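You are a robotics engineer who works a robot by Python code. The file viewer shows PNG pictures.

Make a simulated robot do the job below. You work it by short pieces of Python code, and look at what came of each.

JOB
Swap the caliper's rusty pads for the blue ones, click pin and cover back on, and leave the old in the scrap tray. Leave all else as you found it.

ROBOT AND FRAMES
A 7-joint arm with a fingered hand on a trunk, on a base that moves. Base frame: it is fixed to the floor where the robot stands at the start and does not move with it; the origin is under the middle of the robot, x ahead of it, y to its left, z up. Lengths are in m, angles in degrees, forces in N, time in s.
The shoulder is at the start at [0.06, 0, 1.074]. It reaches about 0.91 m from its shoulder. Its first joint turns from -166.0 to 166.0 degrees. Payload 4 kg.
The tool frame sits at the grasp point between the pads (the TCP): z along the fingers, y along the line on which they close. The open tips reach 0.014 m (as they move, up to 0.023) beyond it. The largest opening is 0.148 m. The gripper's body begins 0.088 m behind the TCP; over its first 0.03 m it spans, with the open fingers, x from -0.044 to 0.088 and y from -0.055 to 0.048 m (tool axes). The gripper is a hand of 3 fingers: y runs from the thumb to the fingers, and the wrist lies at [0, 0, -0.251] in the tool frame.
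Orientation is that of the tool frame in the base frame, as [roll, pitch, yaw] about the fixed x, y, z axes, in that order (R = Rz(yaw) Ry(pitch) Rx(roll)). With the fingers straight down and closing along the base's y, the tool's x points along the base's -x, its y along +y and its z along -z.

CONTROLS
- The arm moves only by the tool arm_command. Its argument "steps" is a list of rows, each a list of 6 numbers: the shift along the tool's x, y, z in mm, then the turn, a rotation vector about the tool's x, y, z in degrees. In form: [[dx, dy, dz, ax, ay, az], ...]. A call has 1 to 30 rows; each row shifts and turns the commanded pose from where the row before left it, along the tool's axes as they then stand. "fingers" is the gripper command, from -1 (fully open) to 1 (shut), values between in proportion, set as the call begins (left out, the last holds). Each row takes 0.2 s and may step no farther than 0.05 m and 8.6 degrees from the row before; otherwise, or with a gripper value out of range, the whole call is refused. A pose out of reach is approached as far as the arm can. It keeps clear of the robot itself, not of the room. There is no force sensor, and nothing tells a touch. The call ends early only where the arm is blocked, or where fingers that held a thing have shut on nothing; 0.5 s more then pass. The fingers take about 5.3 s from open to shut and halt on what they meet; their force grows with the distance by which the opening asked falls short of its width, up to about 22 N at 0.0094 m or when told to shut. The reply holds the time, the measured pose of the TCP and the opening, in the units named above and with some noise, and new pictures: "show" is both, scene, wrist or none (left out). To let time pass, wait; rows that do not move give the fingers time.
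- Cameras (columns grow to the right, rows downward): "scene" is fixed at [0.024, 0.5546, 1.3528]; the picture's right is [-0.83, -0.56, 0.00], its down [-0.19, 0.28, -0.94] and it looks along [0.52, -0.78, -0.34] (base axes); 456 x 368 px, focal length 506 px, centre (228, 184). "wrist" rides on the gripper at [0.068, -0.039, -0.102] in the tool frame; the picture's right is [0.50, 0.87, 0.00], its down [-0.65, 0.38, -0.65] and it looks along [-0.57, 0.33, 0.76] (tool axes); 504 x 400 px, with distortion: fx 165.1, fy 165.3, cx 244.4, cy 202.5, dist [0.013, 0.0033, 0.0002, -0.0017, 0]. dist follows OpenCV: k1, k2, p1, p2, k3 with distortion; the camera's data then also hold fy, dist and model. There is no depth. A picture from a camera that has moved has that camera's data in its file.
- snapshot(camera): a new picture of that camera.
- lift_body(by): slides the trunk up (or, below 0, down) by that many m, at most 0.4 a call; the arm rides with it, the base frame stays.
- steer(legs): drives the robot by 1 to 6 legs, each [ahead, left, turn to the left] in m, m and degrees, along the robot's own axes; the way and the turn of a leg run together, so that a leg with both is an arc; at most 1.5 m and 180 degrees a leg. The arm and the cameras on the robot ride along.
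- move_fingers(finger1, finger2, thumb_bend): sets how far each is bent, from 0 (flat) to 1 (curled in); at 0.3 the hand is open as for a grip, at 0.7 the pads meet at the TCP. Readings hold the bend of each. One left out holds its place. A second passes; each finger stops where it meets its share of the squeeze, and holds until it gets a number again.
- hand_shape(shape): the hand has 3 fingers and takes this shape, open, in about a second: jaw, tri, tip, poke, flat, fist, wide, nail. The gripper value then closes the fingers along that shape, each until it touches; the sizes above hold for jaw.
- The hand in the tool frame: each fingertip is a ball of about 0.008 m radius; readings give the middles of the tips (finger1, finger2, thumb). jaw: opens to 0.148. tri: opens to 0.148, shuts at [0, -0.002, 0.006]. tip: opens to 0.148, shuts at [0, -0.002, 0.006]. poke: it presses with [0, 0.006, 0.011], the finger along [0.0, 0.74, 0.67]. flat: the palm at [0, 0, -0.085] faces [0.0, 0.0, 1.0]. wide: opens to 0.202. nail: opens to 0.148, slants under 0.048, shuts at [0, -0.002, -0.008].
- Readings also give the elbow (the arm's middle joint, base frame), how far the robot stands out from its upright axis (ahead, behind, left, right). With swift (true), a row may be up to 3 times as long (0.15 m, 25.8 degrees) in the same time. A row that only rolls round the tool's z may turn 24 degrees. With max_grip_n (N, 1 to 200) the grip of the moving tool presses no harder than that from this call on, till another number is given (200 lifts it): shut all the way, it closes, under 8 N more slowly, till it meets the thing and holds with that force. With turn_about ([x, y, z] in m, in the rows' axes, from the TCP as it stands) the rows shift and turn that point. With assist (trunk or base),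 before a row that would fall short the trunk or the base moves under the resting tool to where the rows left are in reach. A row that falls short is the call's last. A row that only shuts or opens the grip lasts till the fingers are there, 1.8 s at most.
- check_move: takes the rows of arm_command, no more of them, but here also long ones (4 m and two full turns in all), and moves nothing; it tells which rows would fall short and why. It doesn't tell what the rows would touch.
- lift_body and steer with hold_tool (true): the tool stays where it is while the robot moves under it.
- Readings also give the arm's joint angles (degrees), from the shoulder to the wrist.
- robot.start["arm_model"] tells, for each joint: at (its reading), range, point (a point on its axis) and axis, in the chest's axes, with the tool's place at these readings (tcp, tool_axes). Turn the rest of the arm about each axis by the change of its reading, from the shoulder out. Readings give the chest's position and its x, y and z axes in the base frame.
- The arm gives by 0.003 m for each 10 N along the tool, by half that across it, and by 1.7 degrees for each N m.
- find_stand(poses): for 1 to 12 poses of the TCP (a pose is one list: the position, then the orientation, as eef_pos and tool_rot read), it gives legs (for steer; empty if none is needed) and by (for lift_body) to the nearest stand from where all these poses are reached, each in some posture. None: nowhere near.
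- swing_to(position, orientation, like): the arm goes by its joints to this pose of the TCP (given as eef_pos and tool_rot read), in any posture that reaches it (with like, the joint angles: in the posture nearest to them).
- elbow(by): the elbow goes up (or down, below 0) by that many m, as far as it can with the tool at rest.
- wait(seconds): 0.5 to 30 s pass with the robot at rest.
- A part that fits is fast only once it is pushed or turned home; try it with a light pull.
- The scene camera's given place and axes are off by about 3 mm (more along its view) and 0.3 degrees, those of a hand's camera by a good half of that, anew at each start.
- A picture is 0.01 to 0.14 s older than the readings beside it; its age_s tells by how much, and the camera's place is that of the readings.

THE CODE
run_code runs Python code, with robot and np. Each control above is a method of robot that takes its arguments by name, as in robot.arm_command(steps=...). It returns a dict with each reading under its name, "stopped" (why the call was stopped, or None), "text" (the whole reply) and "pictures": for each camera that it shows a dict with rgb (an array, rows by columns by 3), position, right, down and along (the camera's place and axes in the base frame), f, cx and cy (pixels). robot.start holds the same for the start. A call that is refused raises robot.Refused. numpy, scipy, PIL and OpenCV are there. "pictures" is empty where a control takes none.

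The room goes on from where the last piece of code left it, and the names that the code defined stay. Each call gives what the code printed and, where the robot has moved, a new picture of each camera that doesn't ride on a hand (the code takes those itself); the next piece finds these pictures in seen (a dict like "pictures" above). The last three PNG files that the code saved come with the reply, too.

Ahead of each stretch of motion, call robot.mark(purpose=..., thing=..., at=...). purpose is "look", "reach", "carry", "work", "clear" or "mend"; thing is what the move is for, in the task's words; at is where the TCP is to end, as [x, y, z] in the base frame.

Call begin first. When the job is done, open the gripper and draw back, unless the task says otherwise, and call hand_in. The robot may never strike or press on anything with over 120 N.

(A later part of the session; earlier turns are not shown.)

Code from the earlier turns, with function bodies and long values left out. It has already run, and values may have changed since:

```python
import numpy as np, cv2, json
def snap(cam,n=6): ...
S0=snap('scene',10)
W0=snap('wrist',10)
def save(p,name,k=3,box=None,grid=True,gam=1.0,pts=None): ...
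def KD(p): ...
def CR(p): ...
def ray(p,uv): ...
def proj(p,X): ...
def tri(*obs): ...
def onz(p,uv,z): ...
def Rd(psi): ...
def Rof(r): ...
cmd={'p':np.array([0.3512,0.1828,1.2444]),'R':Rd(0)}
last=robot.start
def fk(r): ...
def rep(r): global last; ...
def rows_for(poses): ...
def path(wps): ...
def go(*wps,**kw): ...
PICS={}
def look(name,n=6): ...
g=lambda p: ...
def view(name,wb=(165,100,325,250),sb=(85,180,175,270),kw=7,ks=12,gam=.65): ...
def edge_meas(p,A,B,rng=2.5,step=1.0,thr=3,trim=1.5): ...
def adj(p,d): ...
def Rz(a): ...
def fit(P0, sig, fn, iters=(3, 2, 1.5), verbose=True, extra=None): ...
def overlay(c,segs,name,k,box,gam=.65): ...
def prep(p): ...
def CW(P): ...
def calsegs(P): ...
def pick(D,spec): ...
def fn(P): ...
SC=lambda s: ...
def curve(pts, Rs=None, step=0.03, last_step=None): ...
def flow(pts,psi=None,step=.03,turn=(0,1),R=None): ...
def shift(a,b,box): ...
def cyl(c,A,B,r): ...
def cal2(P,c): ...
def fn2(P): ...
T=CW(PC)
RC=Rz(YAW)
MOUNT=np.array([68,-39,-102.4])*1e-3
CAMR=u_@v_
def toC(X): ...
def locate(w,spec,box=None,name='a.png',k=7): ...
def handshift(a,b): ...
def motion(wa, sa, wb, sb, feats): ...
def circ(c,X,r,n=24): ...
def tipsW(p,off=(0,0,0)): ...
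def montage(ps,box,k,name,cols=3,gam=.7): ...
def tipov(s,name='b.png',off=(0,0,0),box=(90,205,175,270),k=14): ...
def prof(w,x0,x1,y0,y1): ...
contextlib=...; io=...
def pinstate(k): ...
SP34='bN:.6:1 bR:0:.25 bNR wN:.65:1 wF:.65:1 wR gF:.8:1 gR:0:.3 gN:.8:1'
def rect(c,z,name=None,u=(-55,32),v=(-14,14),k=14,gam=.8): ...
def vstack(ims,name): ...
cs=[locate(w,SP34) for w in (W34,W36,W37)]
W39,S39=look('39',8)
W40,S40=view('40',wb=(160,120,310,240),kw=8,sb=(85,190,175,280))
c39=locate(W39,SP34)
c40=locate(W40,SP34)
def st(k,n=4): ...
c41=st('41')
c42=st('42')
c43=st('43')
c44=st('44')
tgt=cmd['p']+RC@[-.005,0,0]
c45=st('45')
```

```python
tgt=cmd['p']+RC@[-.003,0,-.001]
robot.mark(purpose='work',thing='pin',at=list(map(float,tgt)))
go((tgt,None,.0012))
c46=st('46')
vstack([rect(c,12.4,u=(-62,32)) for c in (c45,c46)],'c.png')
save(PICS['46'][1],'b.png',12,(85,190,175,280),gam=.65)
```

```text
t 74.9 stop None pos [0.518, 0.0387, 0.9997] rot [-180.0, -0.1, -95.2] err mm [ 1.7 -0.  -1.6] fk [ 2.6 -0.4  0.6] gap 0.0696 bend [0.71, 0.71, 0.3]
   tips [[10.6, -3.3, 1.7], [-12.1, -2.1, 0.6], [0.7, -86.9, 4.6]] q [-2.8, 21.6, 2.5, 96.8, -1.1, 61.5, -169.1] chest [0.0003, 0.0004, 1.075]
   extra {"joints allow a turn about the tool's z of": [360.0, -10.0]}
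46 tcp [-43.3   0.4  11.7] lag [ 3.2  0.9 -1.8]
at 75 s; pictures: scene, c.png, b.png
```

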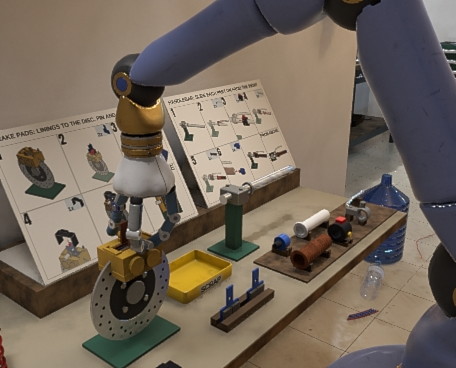

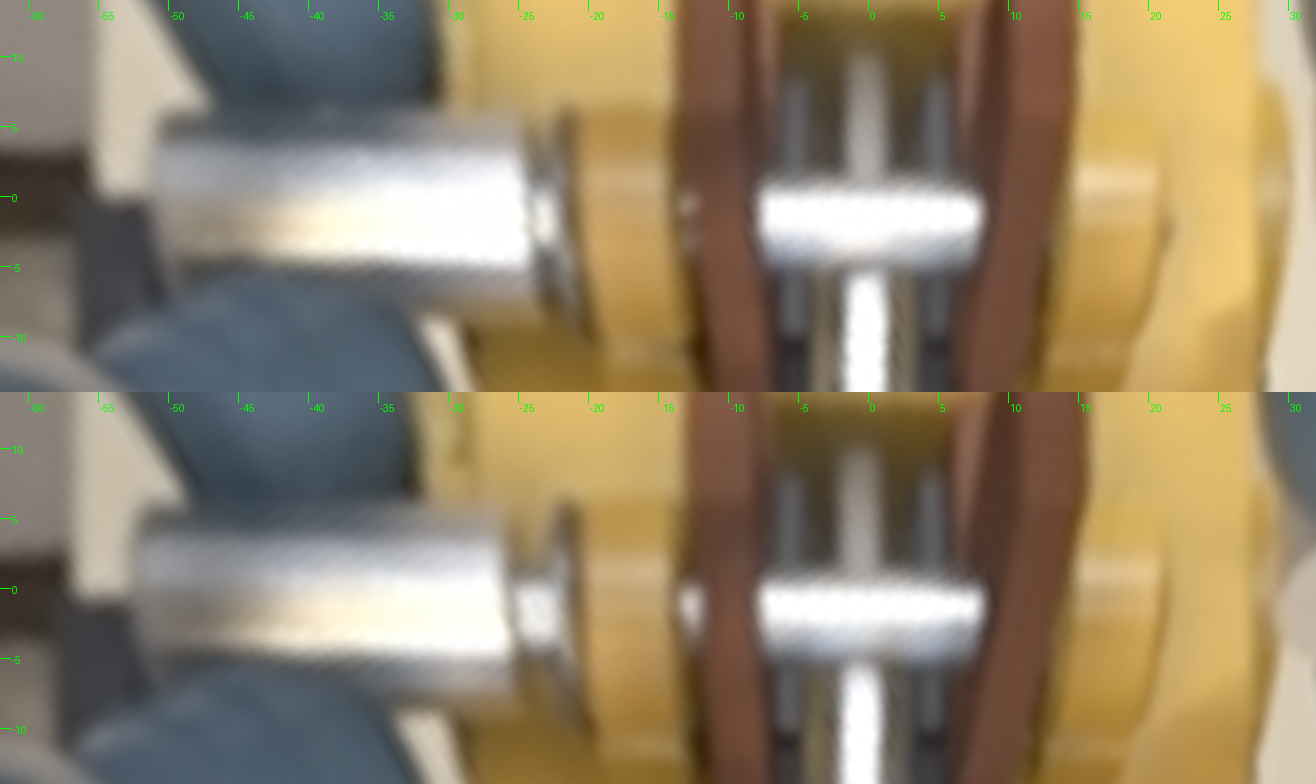

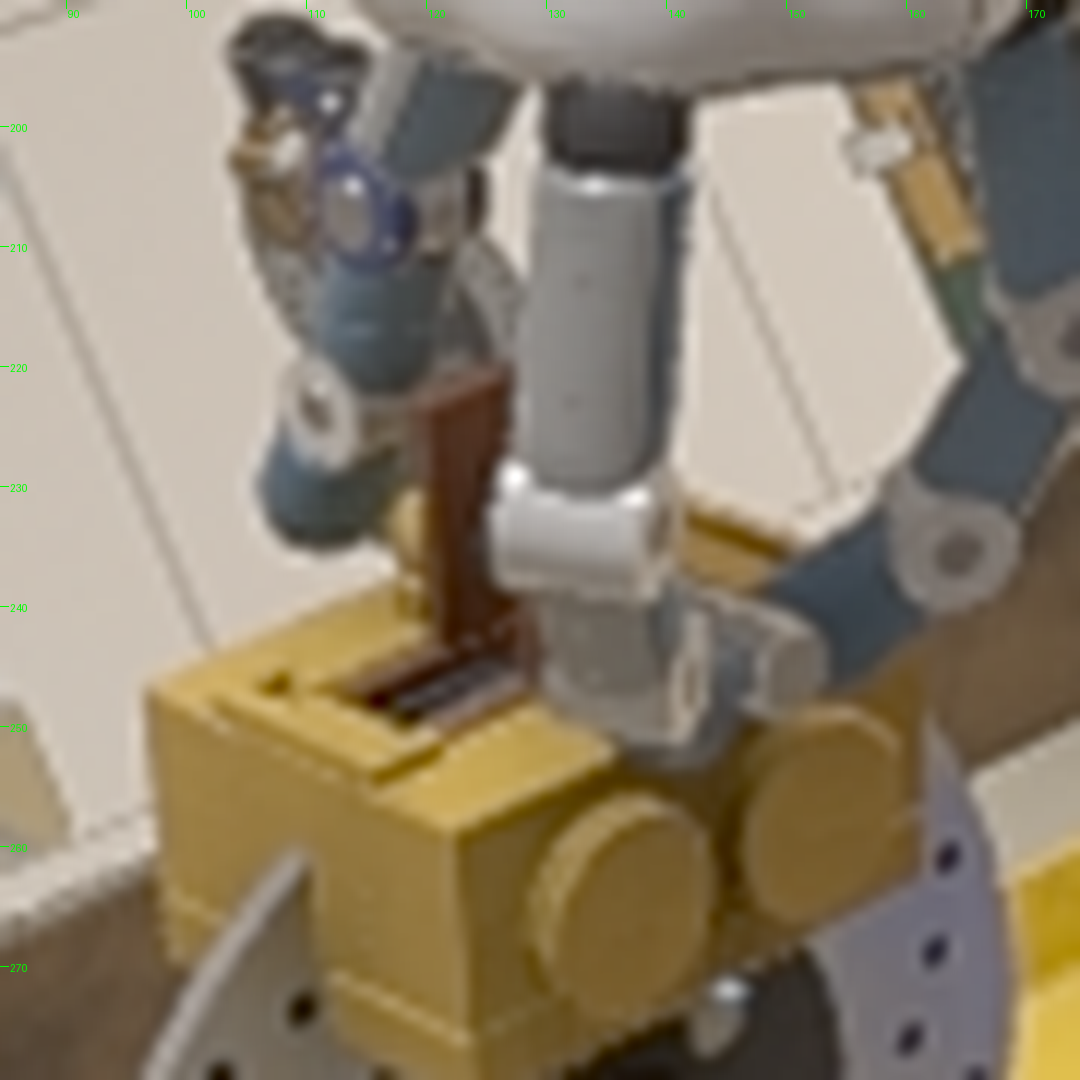

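```python
tgt=cmd['p']+RC@[-.006,0,-.0007]
robot.mark(purpose='work',thing='pin',at=list(map(float,tgt)))
rep(robot.move_fingers(thumb_bend=0.1))
if -last['fingertips'][2][1]>.095:
    go((tgt,None,.002))
c47=st('47')
vstack([rect(c,12.4,u=(-72,32)) for c in (c46,c47)],'c.png')
save(PICS['47'][1],'b.png',12,(85,190,175,280),gam=.65)
```

```text
t 75.8 stop None pos [0.5179, 0.0387, 0.9997] rot [-180.0, -0.1, -95.2] err mm [ 1.6 -0.  -1.6] fk [ 2.6 -0.4  0.6] gap 0.0934 bend [0.71, 0.71, 0.18]
   tips [[10.6, -3.3, 1.7], [-12.1, -2.1, 0.6], [0.2, -109.7, -10.9]] q [-2.8, 21.6, 2.5, 96.8, -1.1, 61.5, -169.1] chest [0.0003, 0.0004, 1.075]
t 76.9 stop None pos [0.511, 0.0385, 1.0007] rot [-179.9, 0.0, -95.2] err mm [ 0.7 -0.8  0.1] fk [ 1.4 -0.7  1.2] gap 0.0922 bend [0.71, 0.71, 0.13]
   tips [[10.6, -3.3, 1.7], [-12.1, -3.0, 0.5], [-0.3, -108.6, -9.7]] q [-2.8, 20.5, 2.6, 98.5, -1.1, 60.9, -169.0] chest [0.0003, 0.0004, 1.075]
   extra {"joints allow a turn about the tool's z of": [360.0, -10.0]}
47 tcp [-49.9   0.2  11.8] lag [ 2.6  0.7 -1. ]
at 77 s; pictures: scene, c.png, b.png
```

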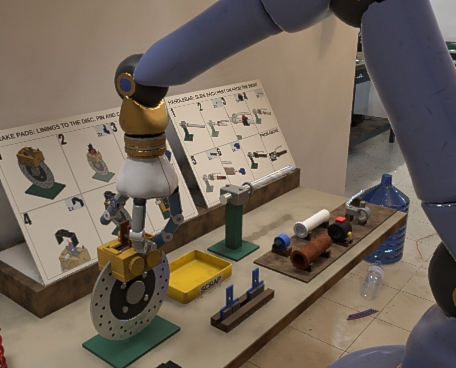

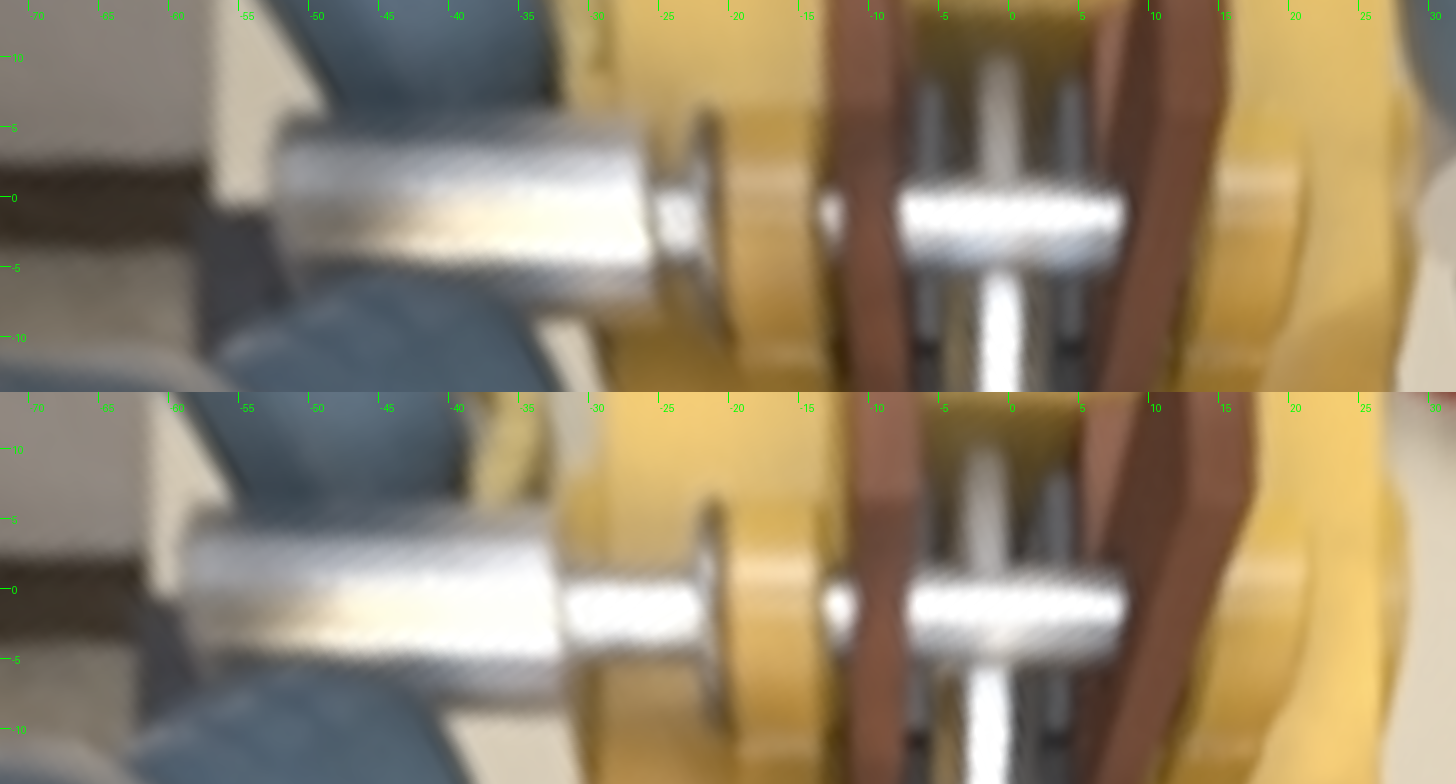

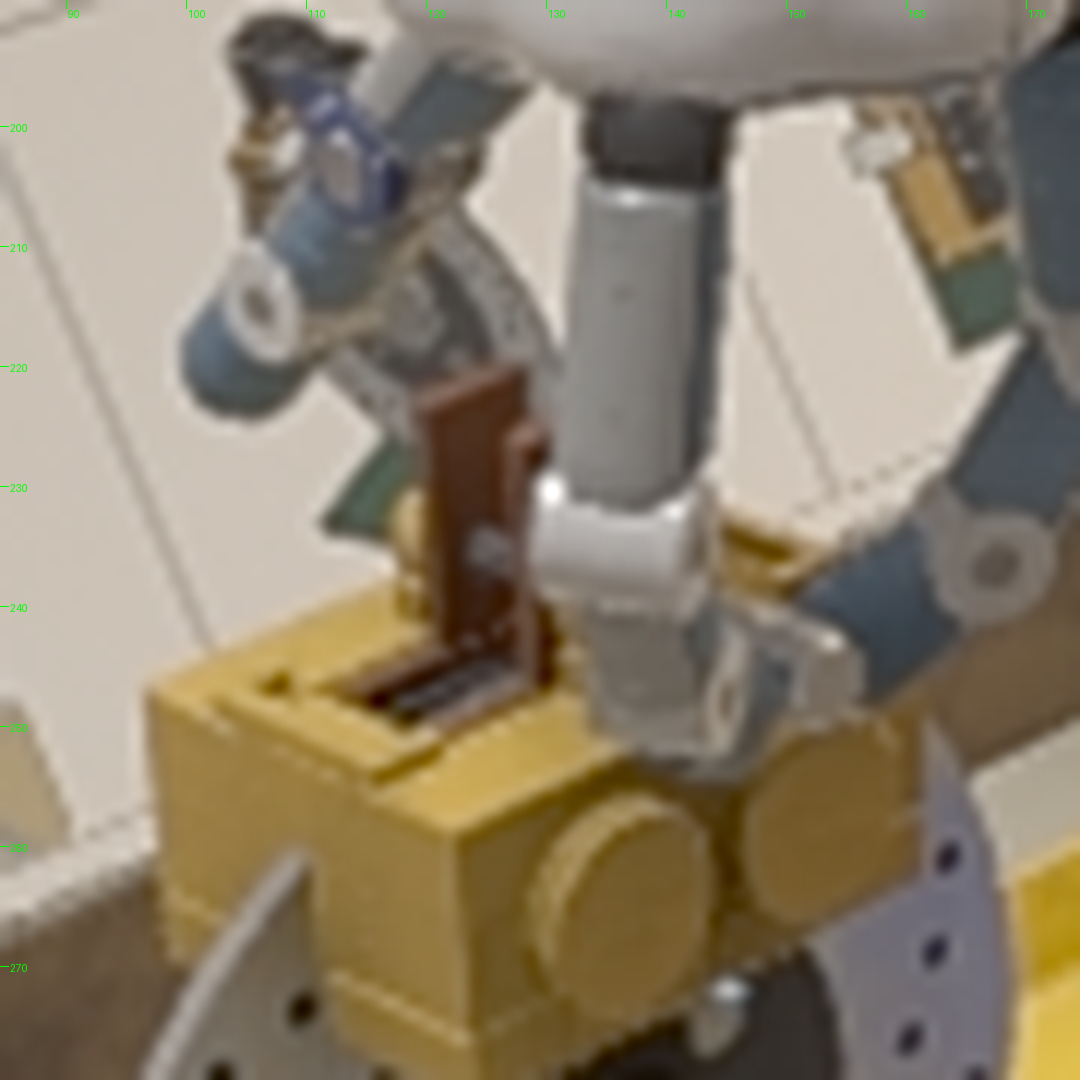

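```python
tgt=cmd['p']+RC@[-.014,0,0]
robot.mark(purpose='work',thing='pin',at=list(map(float,tgt)))
rep(robot.move_fingers(thumb_bend=0.0))
if -last['fingertips'][2][1]>.105:
    go((tgt,None,.0028))
c48=st('48')
vstack([rect(c,12.4,u=(-85,25),k=12) for c in (c47,c48)],'c.png')
save(PICS['48'][1],'b.png',12,(90,190,185,280),gam=.65)
```

```text
t 77.8 stop None pos [0.5109, 0.0385, 1.0007] rot [-179.9, -0.1, -95.2] err mm [ 0.6 -0.8  0.1] fk [ 1.4 -0.7  1.2] gap 0.1011 bend [0.71, 0.71, 0.17]
   tips [[10.6, -3.3, 1.7], [-12.1, -3.0, 0.5], [-0.2, -117.1, -18.0]] q [-2.8, 20.5, 2.6, 98.5, -1.1, 60.9, -169.0] chest [0.0003, 0.0004, 1.075]
t 79.2 stop None pos [0.4955, 0.0389, 1.001] rot [179.9, -0.1, -95.1] err mm [-0.9 -1.6  0.4] fk [-0.6 -1.4 -0. ] gap 0.0968 bend [0.71, 0.71, 0.31]
   tips [[10.9, -0.8, 2.3], [-11.3, -1.3, 0.6], [0.0, -110.9, -13.1]] q [-2.8, 18.2, 2.8, 102.1, -1.1, 59.8, -168.7] chest [0.0004, 0.0007, 1.0743]
   extra {"joints allow a turn about the tool's z of": [360.0, -10.0]}
48 tcp [-67.1  -1.4  13.1] lag [-0.6 -0.9  0.3]
at 79 s; pictures: scene, c.png, b.png
```

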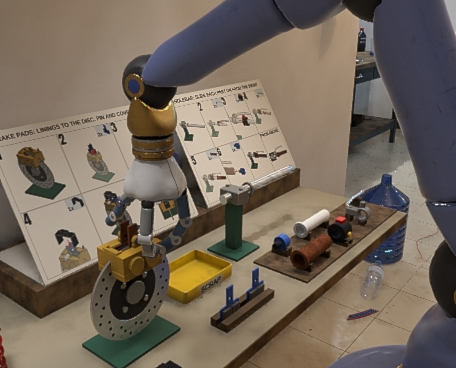

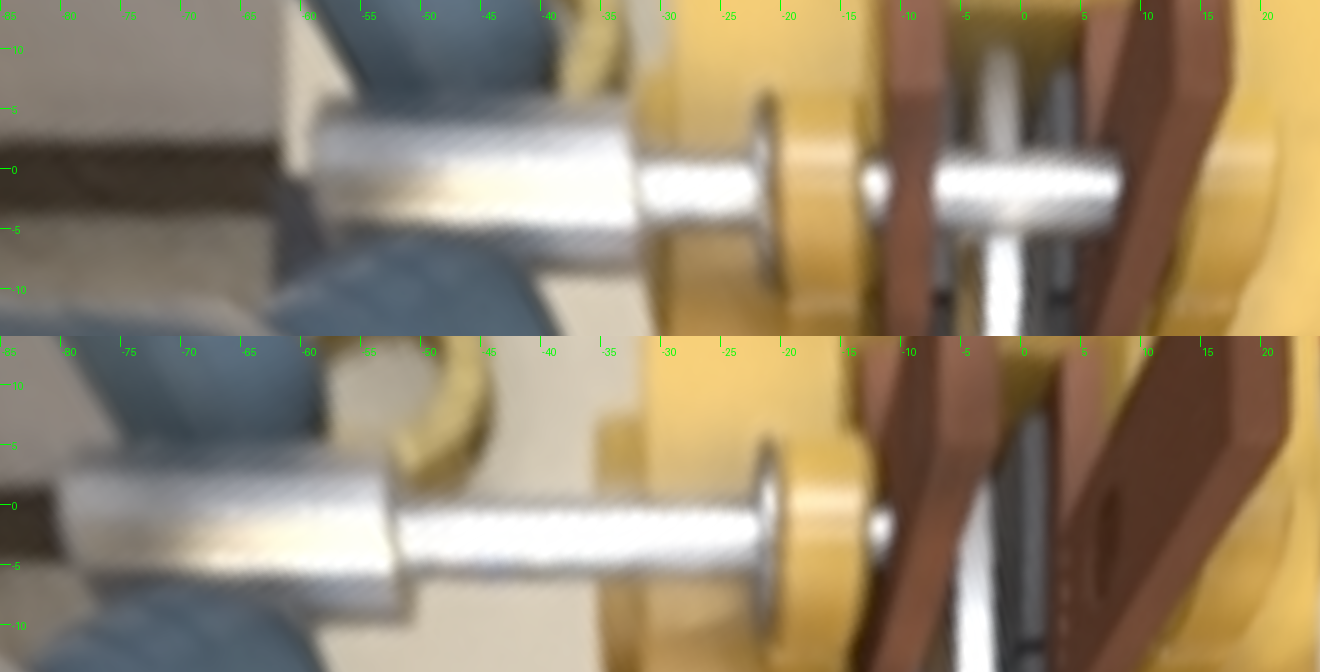

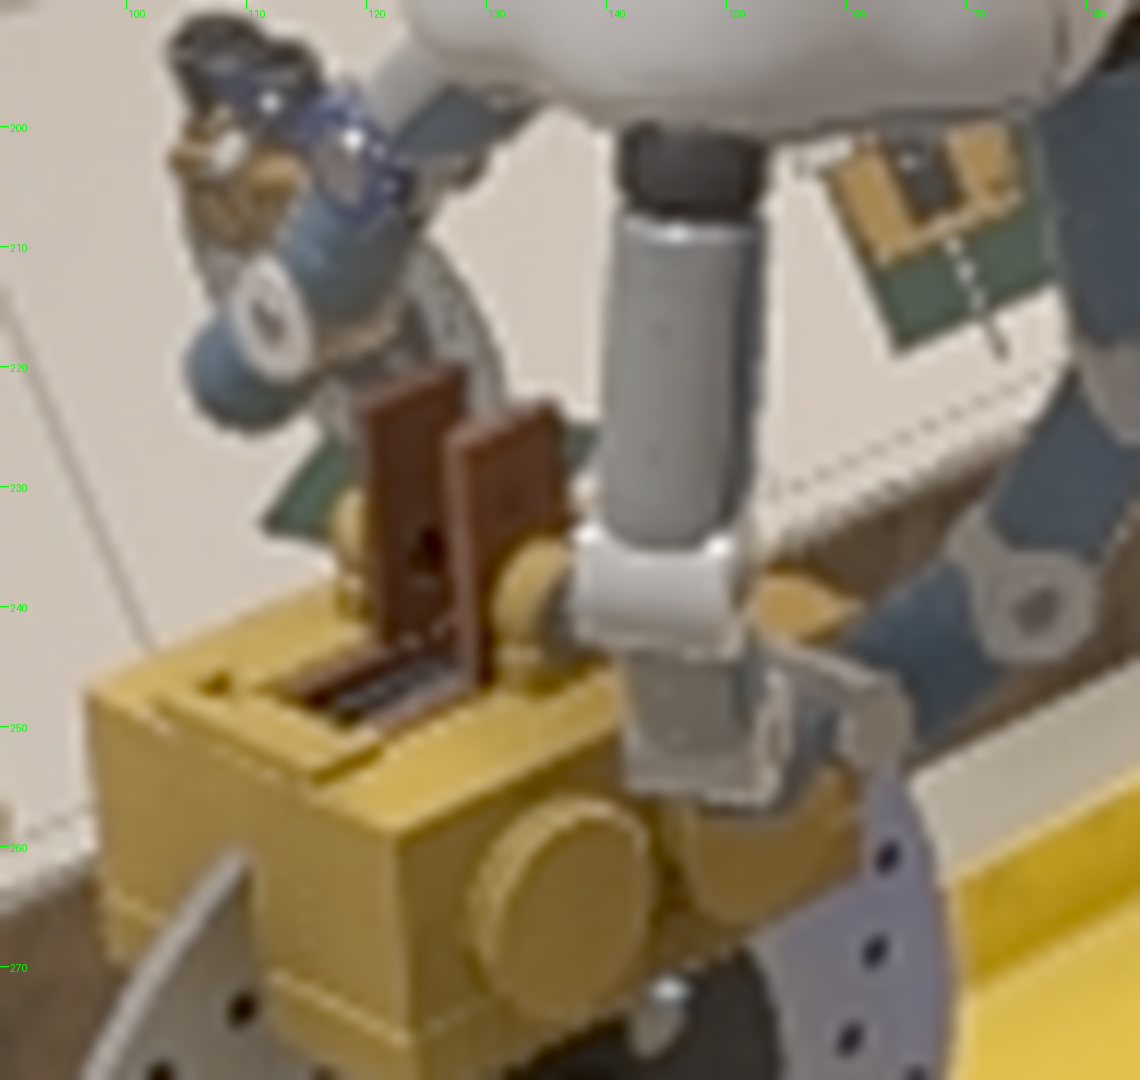

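```python
save(PICS['48'][0],'a.png',3)
montage([PICS[k][1] for k in('46','47','48')],(92,165,152,240),8,'b.png')
print(last['text'])
```

```text
t: 79.2
eef_pos: [0.4955, 0.0389, 1.001]
tool_rot: [179.9, -0.1, -95.1]
finger_gap: 0.0968
shape: fingers
bend: [0.71, 0.71, 0.31]
fingertips: [[0.0109, -0.0008, 0.0023], [-0.0113, -0.0013, 0.0006], [0.0, -0.1109, -0.0131]]
joint angles: [-2.8, 18.2, 2.8, 102.1, -1.1, 59.8, -168.7]
elbow: [0.1992, 0.0084, 1.3826]
joints allow a turn about the tool's z of: [360.0, -10.0]
trunk travel left (down, up): [-0.509, 0.081]
robot x, y, heading: [-0.0019, 0.0028, 0.1]
stands out: [0.618, 0.285, 0.312, 0.261]
chest position: [0.0004, 0.0007, 1.0743]
chest axes: [[1.0, 0.0001, 0.0], [-0.0001, 1.0, -0.0001], [0.0, 0.0001, 1.0]]
at 79 s; pictures: a.png, b.png
```

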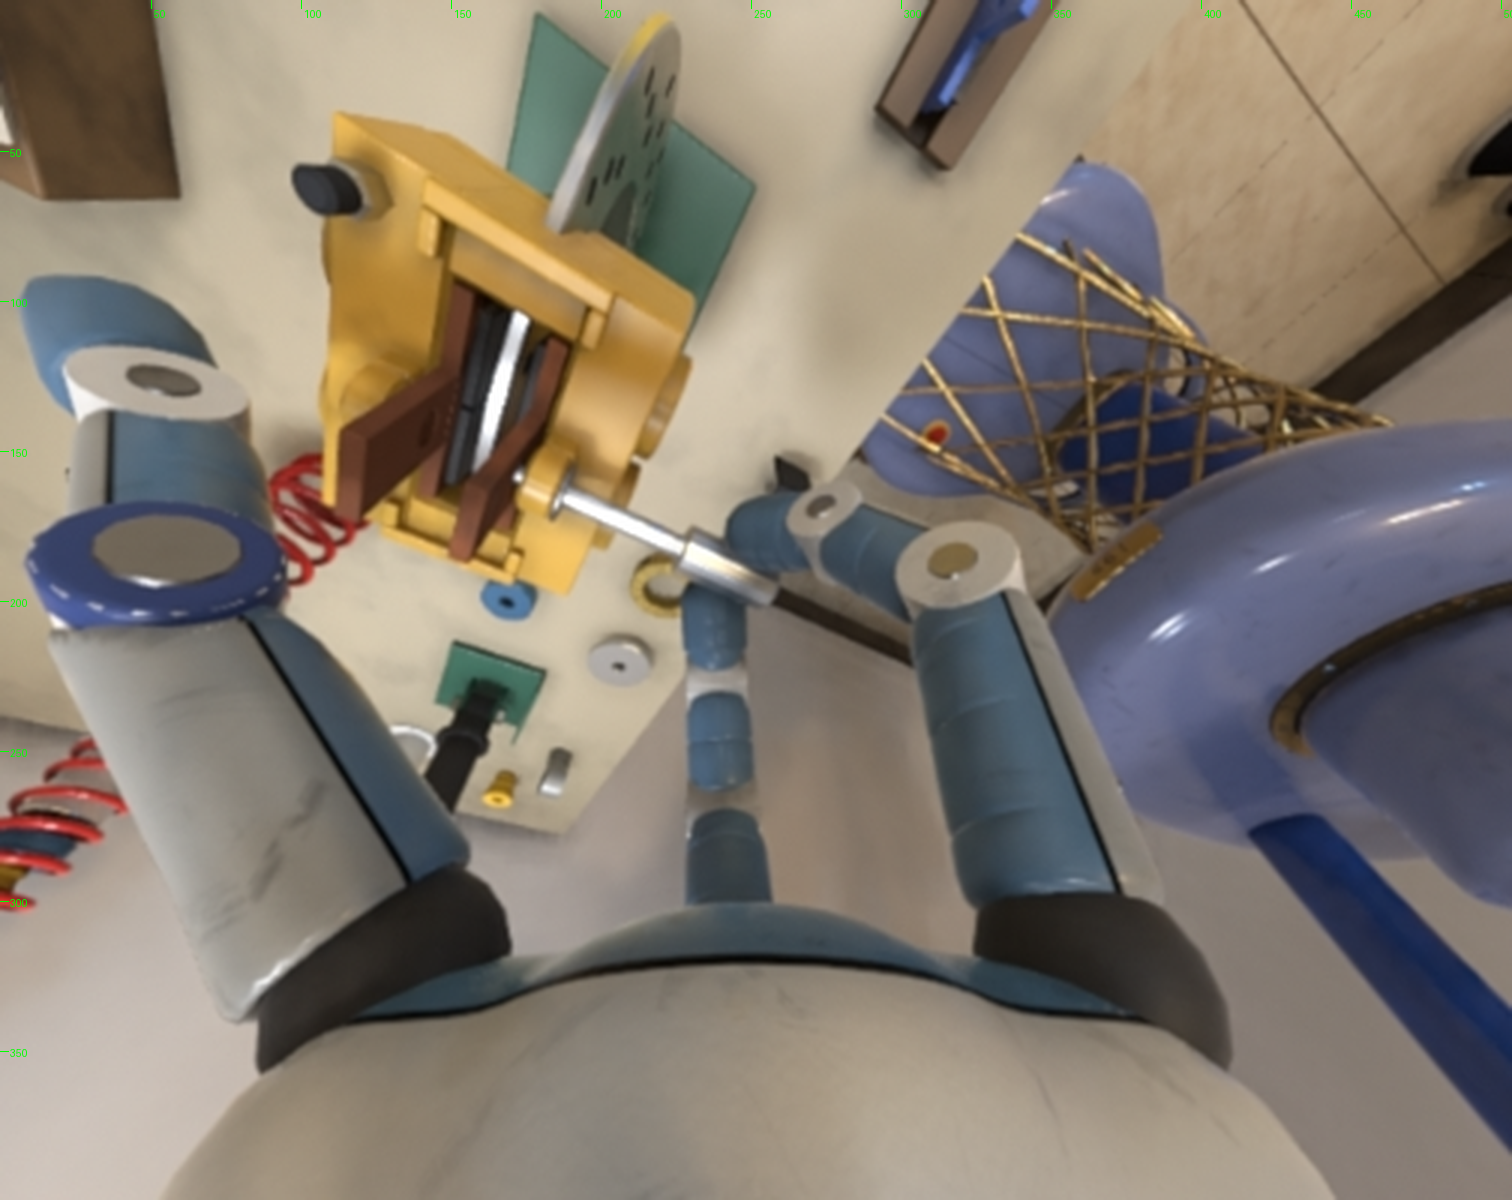

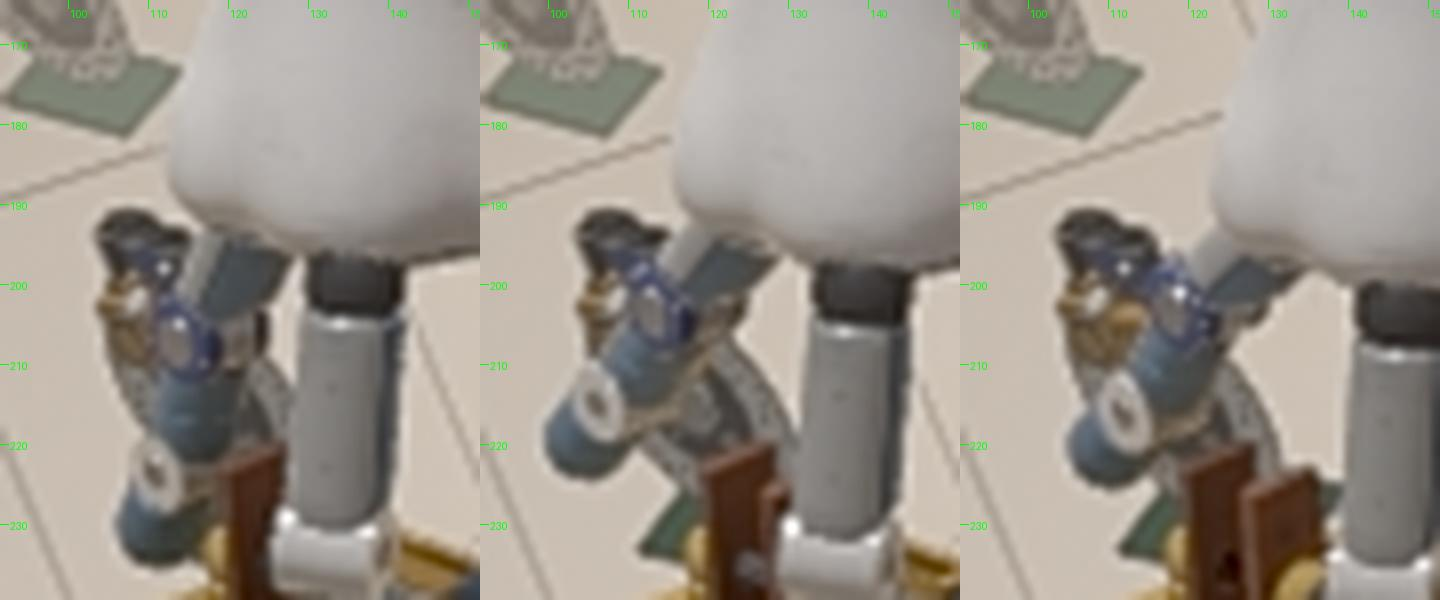

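```python
wt=dict(W0,position=MOUNT,right=CAMR[0],down=CAMR[1],along=CAMR[2])
def onx(uv,x):
    o,d=ray(wt,uv);return (o+d*(x*1e-3-o[0])/d[0])*1e3
D_=onx((54,126),10.5);P_=onx((55.3,182.7),12.5);E_=np.array([0,-110.9,-13.1]);print(D_,P_)
for uv,v in(((112,216),10),((118.5,202.7),12)):
    o,d=ray(SC(S0),uv);o=toC(o);d=d@RC;print(o+d*(v-o[1])/d[1])
def segd(p,a,b):
    t=np.clip((p-a)@(b-a)/((b-a)@(b-a)),0,1);return np.linalg.norm(a+t*(b-a)-p)
for u in(-67,-76,-80,-82,-84):
    f=lambda q:np.array([u-q[1],12.8-q[2]])
    print(u,f(P_),f(D_),f(E_),[round(min(segd(np.array(c),f(P_),f(D_)),segd(np.array(c),f(D_),f(E_))),1) for c in((11,36),(19.5,20))])
```

```text
[ 10.5    -95.0744 -29.7555] [ 12.5    -75.1534 -58.3036]
[25.4314 10.     44.408 ]
[ 4.0068 12.     73.3286]
-67 [ 8.1534 71.1036] [28.0744 42.5555] [43.9 25.9] [np.float64(17.8), np.float64(21.8)]
-76 [-0.8466 71.1036] [19.0744 42.5555] [34.9 25.9] [np.float64(10.4), np.float64(15.2)]
-80 [-4.8466 71.1036] [15.0744 42.5555] [30.9 25.9] [np.float64(7.5), np.float64(12.3)]
-82 [-6.8466 71.1036] [13.0744 42.5555] [28.9 25.9] [np.float64(6.0), np.float64(10.9)]
-84 [-8.8466 71.1036] [11.0744 42.5555] [26.9 25.9] [np.float64(4.6), np.float64(9.4)]
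at 79 s; pictures: none, as the robot has not moved
```

```python
p1=cmd['p']+RC@[-.0155,0,.0005];tgt=p1+RC@[-.004,0,.012]
robot.mark(purpose='work',thing='pin',at=list(map(float,tgt)))
rep(robot.move_fingers(thumb_bend=0.0))
if -last['fingertips'][2][1]>.115:
    go((p1,None,.004),(p1+RC@[-.0015,0,.001],None,.004),(tgt,None,.004))
W49,S49=view('49',wb=(90,60,330,240),kw=5,sb=(90,180,200,280),ks=10)
```

```text
t 80.1 stop None pos [0.4958, 0.0395, 1.0016] rot [179.9, -0.1, -95.1] err mm [-0.6 -1.   1. ] fk [-0.2 -0.6  0.5] gap 0.1037 bend [0.71, 0.71, 0.1]
   tips [[10.9, -0.8, 2.3], [-11.4, 0.1, 0.6], [0.6, -116.6, -18.5]] q [-2.9, 18.2, 2.8, 102.0, -1.1, 59.9, -168.7] chest [0.0006, 0.0007, 1.0743]
t 82.0 stop None pos [0.4769, 0.041, 1.0134] rot [-180.0, 0.0, -95.1] err mm [-0.  -1.3  0.3] fk [ 1.8 -0.7 -0.4] gap 0.1052 bend [0.71, 0.71, 0.11]
   tips [[10.9, -0.8, 2.3], [-11.4, 0.1, 0.6], [-0.4, -118.0, -19.6]] q [-2.9, 14.7, 3.2, 104.8, -1.0, 60.5, -168.2] chest [0.0005, 0.0007, 1.0743]
   extra {"joints allow a turn about the tool's z of": [360.0, -10.0]}
cam in cmd tool [  67.3  -40.7 -102.2]
at 82 s; pictures: scene, a.png, b.png
```

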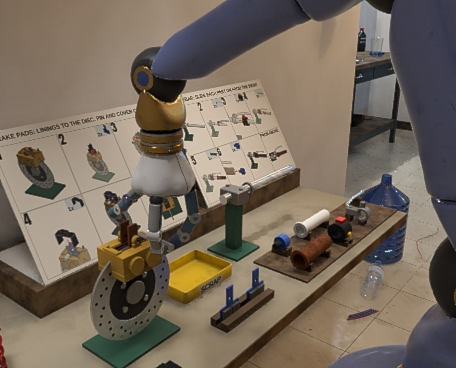

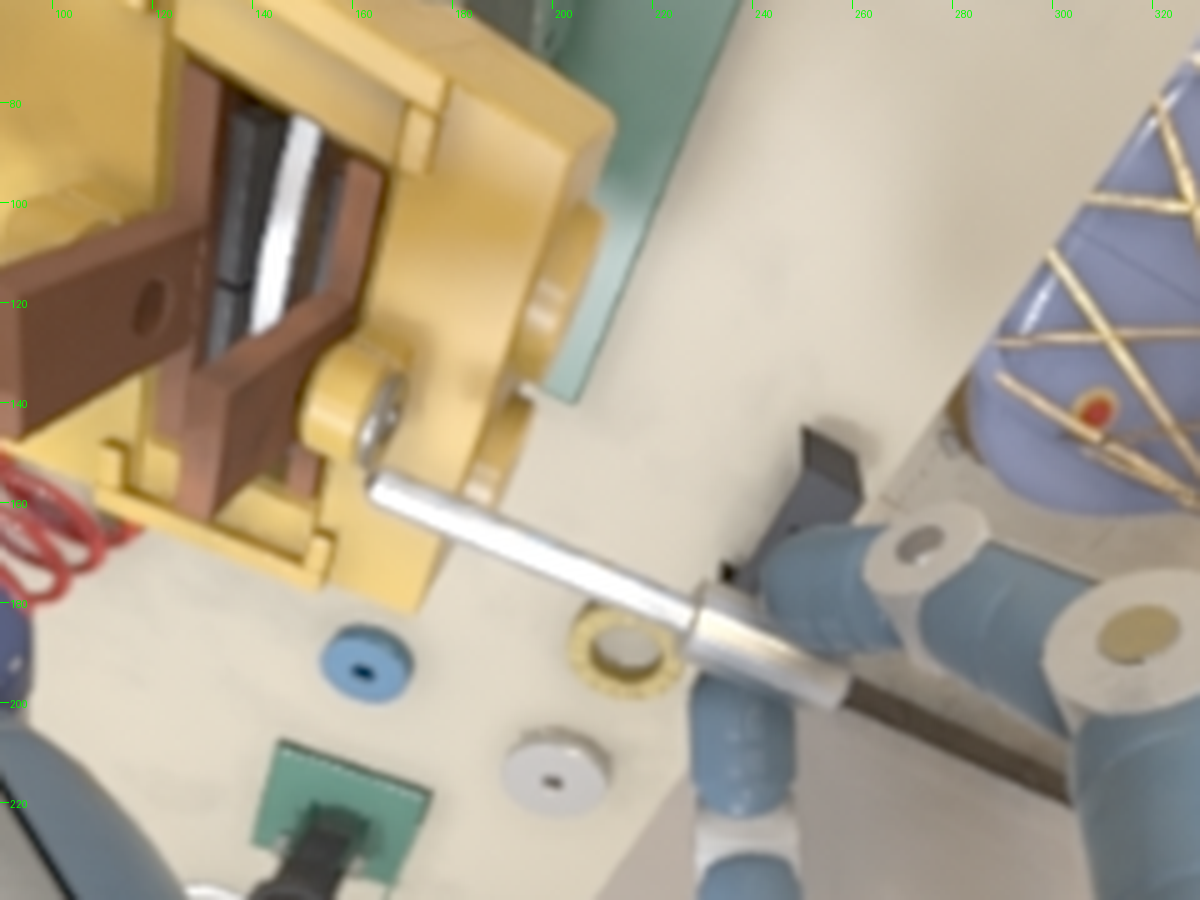

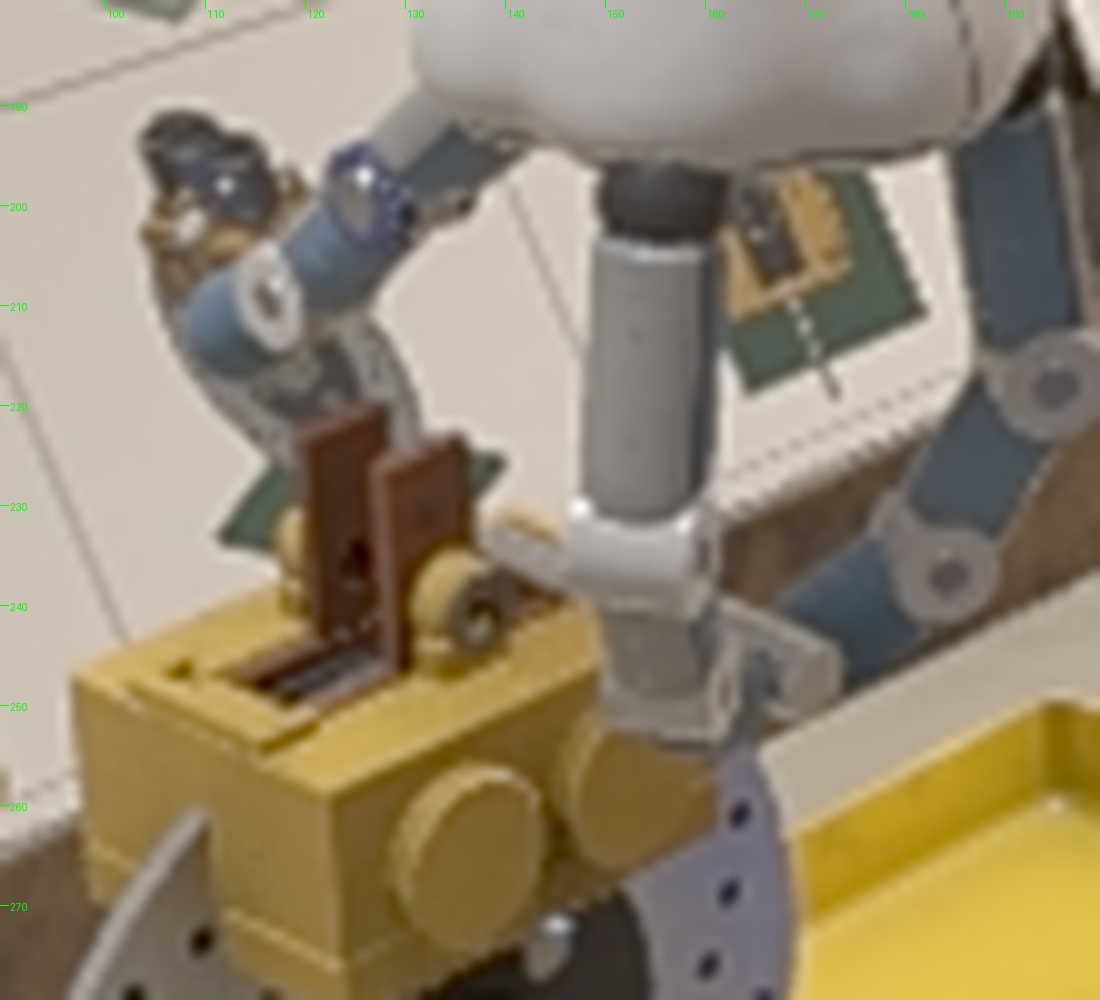

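```python
tgt=[0.466,0.008,0.8155]
wp=flow([[.474,.04,1.05],[.462,.02,1.05],[.462,.012,1.0]],psi=-180,step=.03,turn=(.25,.62))
sv=dict(cmd);cmd['p'],cmd['R']=wp[-1][:2];wp+=[([.466,.008,.84],None,.03),(tgt,None,.007)];cmd.update(sv)
print(robot.check_move(steps=rows_for(path(wp))[:30])['text'],len(path(wp)))
print([np.round(p[2],3) for p,R in path(wp)])
```

```text
every row is in reach
fingertips at the last pose, as now bent (base frame): [[0.465, 0.019, 0.865], [0.464, -0.004, 0.866], [0.347, 0.018, 0.887]] 35
[np.float64(1.038), np.float64(1.04), np.float64(1.042), np.float64(1.043), np.float64(1.045), np.float64(1.046), np.float64(1.047), np.float64(1.048), np.float64(1.049), np.float64(1.05), np.float64(1.05), np.float64(1.05), np.float64(1.05), np.float64(1.05), np.float64(1.049), np.float64(1.048), np.float64(1.047), np.float64(1.046), np.float64(1.045), np.float64(1.043), np.float64(1.042), np.float64(1.04), np.float64(1.039), np.float64(1.028), np.float64(1.0), np.float64(0.973), np.float64(0.947), np.float64(0.92), np.float64(0.893), np.float64(0.867), np.float64(0.84), np.float64(0.834), np.float64(0.828), np.float64(0.822), np.float64(0.816)]
at 82 s; pictures: scene
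```

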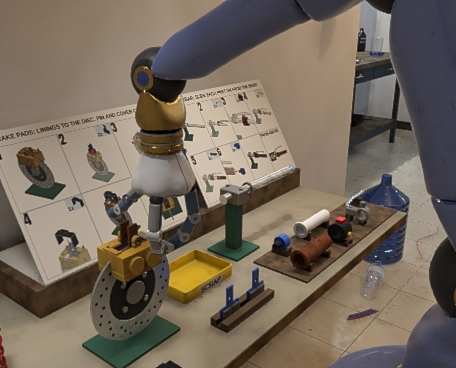

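```python
robot.mark(purpose='carry',thing='pin',at=tgt)
go(*wp)
W50,S50=view('50',wb=(120,90,330,250),kw=6,sb=(140,280,250,368),ks=10)
```

```text
t 88.5 stop None pos [0.4627, 0.0113, 0.8663] rot [180.0, 0.2, 84.9] err mm [-2.6  2.6 -0.4] fk [-1.8  2.7  0.1] gap 0.1052 bend [0.71, 0.71, 0.13]
   tips [[10.9, -0.8, 2.3], [-11.4, 0.1, 0.6], [-0.4, -118.0, -19.6]] q [-13.0, 27.5, -13.6, 117.3, 10.5, 36.4, -2.6] chest [0.0004, 0.0007, 1.0743]
   extra {"joints allow a turn about the tool's z of": [220.0, -230.0]}
t 89.9 stop None pos [0.4652, 0.0068, 0.8154] rot [180.0, 0.1, 84.9] err mm [-0.8 -1.2 -0.1] fk [-0.  -0.6 -0.2] gap 0.1052 bend [0.71, 0.71, 0.13]
   tips [[10.9, -0.8, 2.3], [-11.4, 0.1, 0.6], [-0.4, -118.0, -19.6]] q [-10.3, 34.6, -11.1, 117.4, 12.9, 29.1, -5.2] chest [0.0006, 0.0007, 1.0743]
   extra {"joints allow a turn about the tool's z of": [220.0, -230.0]}
cam in cmd tool [  66.4  -40.2 -100.9]
at 90 s; pictures: scene, a.png, b.png
```

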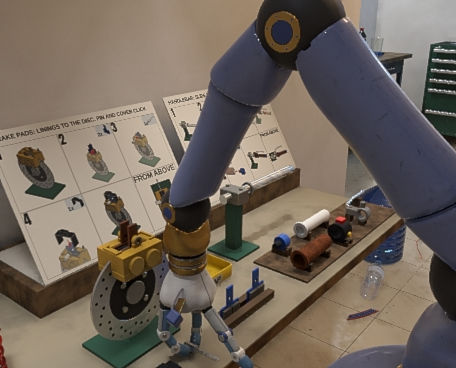

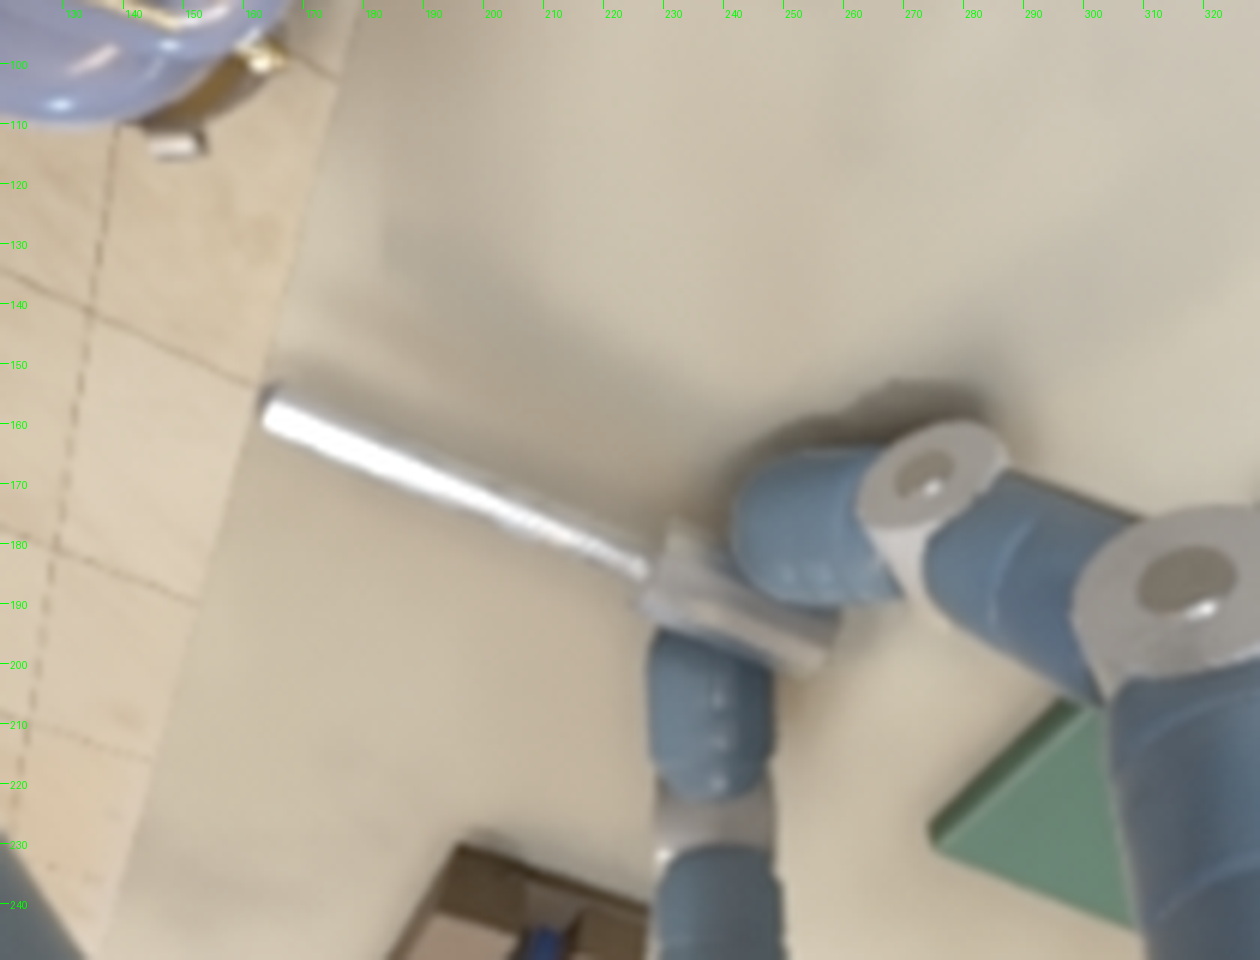

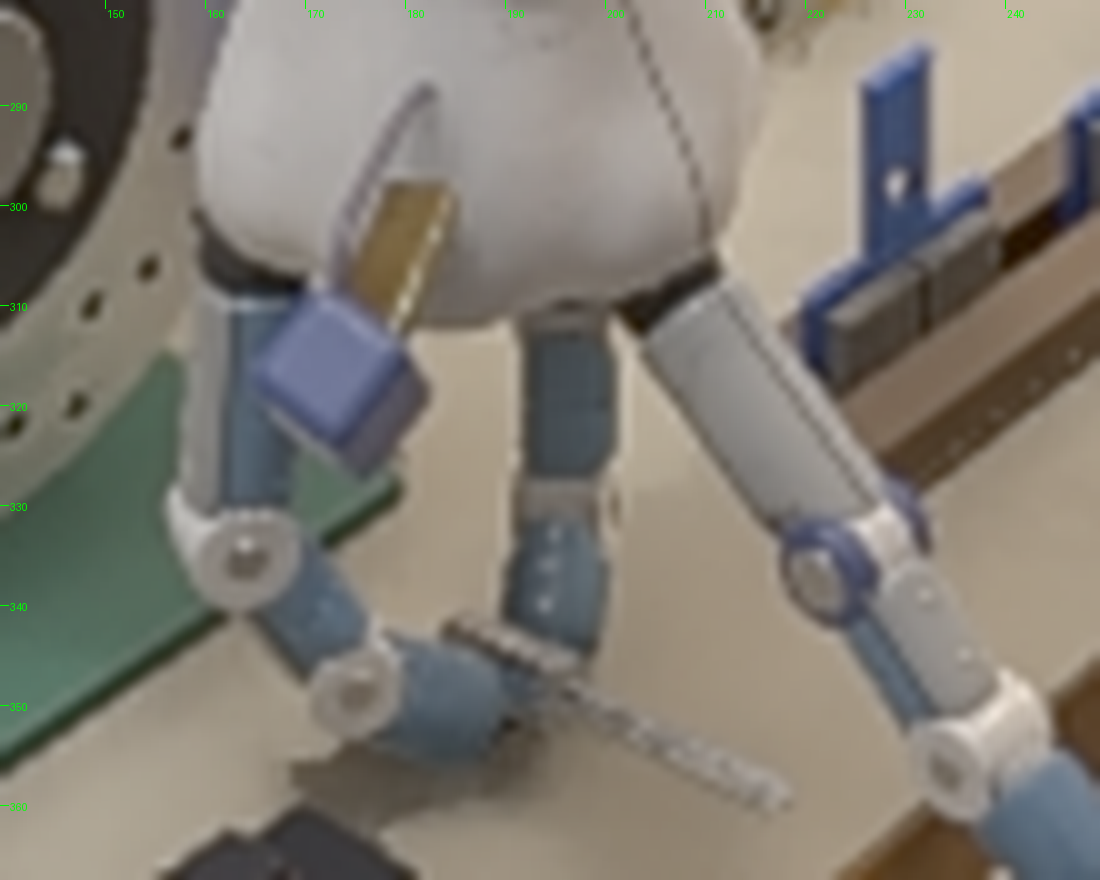

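```python
tgt=[0.467,0.008,0.8132]
robot.mark(purpose='carry',thing='pin',at=tgt)
go((tgt,None,.003))
robot.mark(purpose='clear',thing='pin',at=tgt)
rep(robot.move_fingers(finger1=0.645,finger2=0.645))
W51,S51=view('51',wb=(120,90,330,250),kw=6,sb=(140,280,250,368),ks=10)
```

```text
t 90.5 stop None pos [0.4658, 0.0075, 0.813] rot [180.0, 0.1, 84.9] err mm [-1.2 -0.5 -0.2] fk [ 0.8 -0.5  0.2] gap 0.1052 bend [0.71, 0.71, 0.13]
   tips [[10.9, -0.8, 2.3], [-11.4, 0.1, 0.6], [-0.4, -118.0, -19.6]] q [-10.1, 35.0, -10.9, 117.1, 13.0, 28.9, -5.3] chest [0.0007, 0.0006, 1.0743]
   extra {"joints allow a turn about the tool's z of": [220.0, -230.0]}
t 91.8 stop None pos [0.4663, 0.008, 0.8146] rot [179.9, 0.1, 84.9] err mm [-0.7  0.   1.4] fk [-0.4 -0.6  1.5] gap 0.1156 bend [0.64, 0.64, 0.13]
   tips [[16.5, 9.0, 5.6], [-16.6, 8.5, 6.2], [-0.4, -118.0, -19.6]] q [-10.2, 34.8, -11.0, 117.2, 12.9, 29.1, -5.2] chest [0.0003, 0.0006, 1.0744]
cam in cmd tool [  67.   -39.5 -104.5]
at 92 s; pictures: scene, a.png, b.png
```

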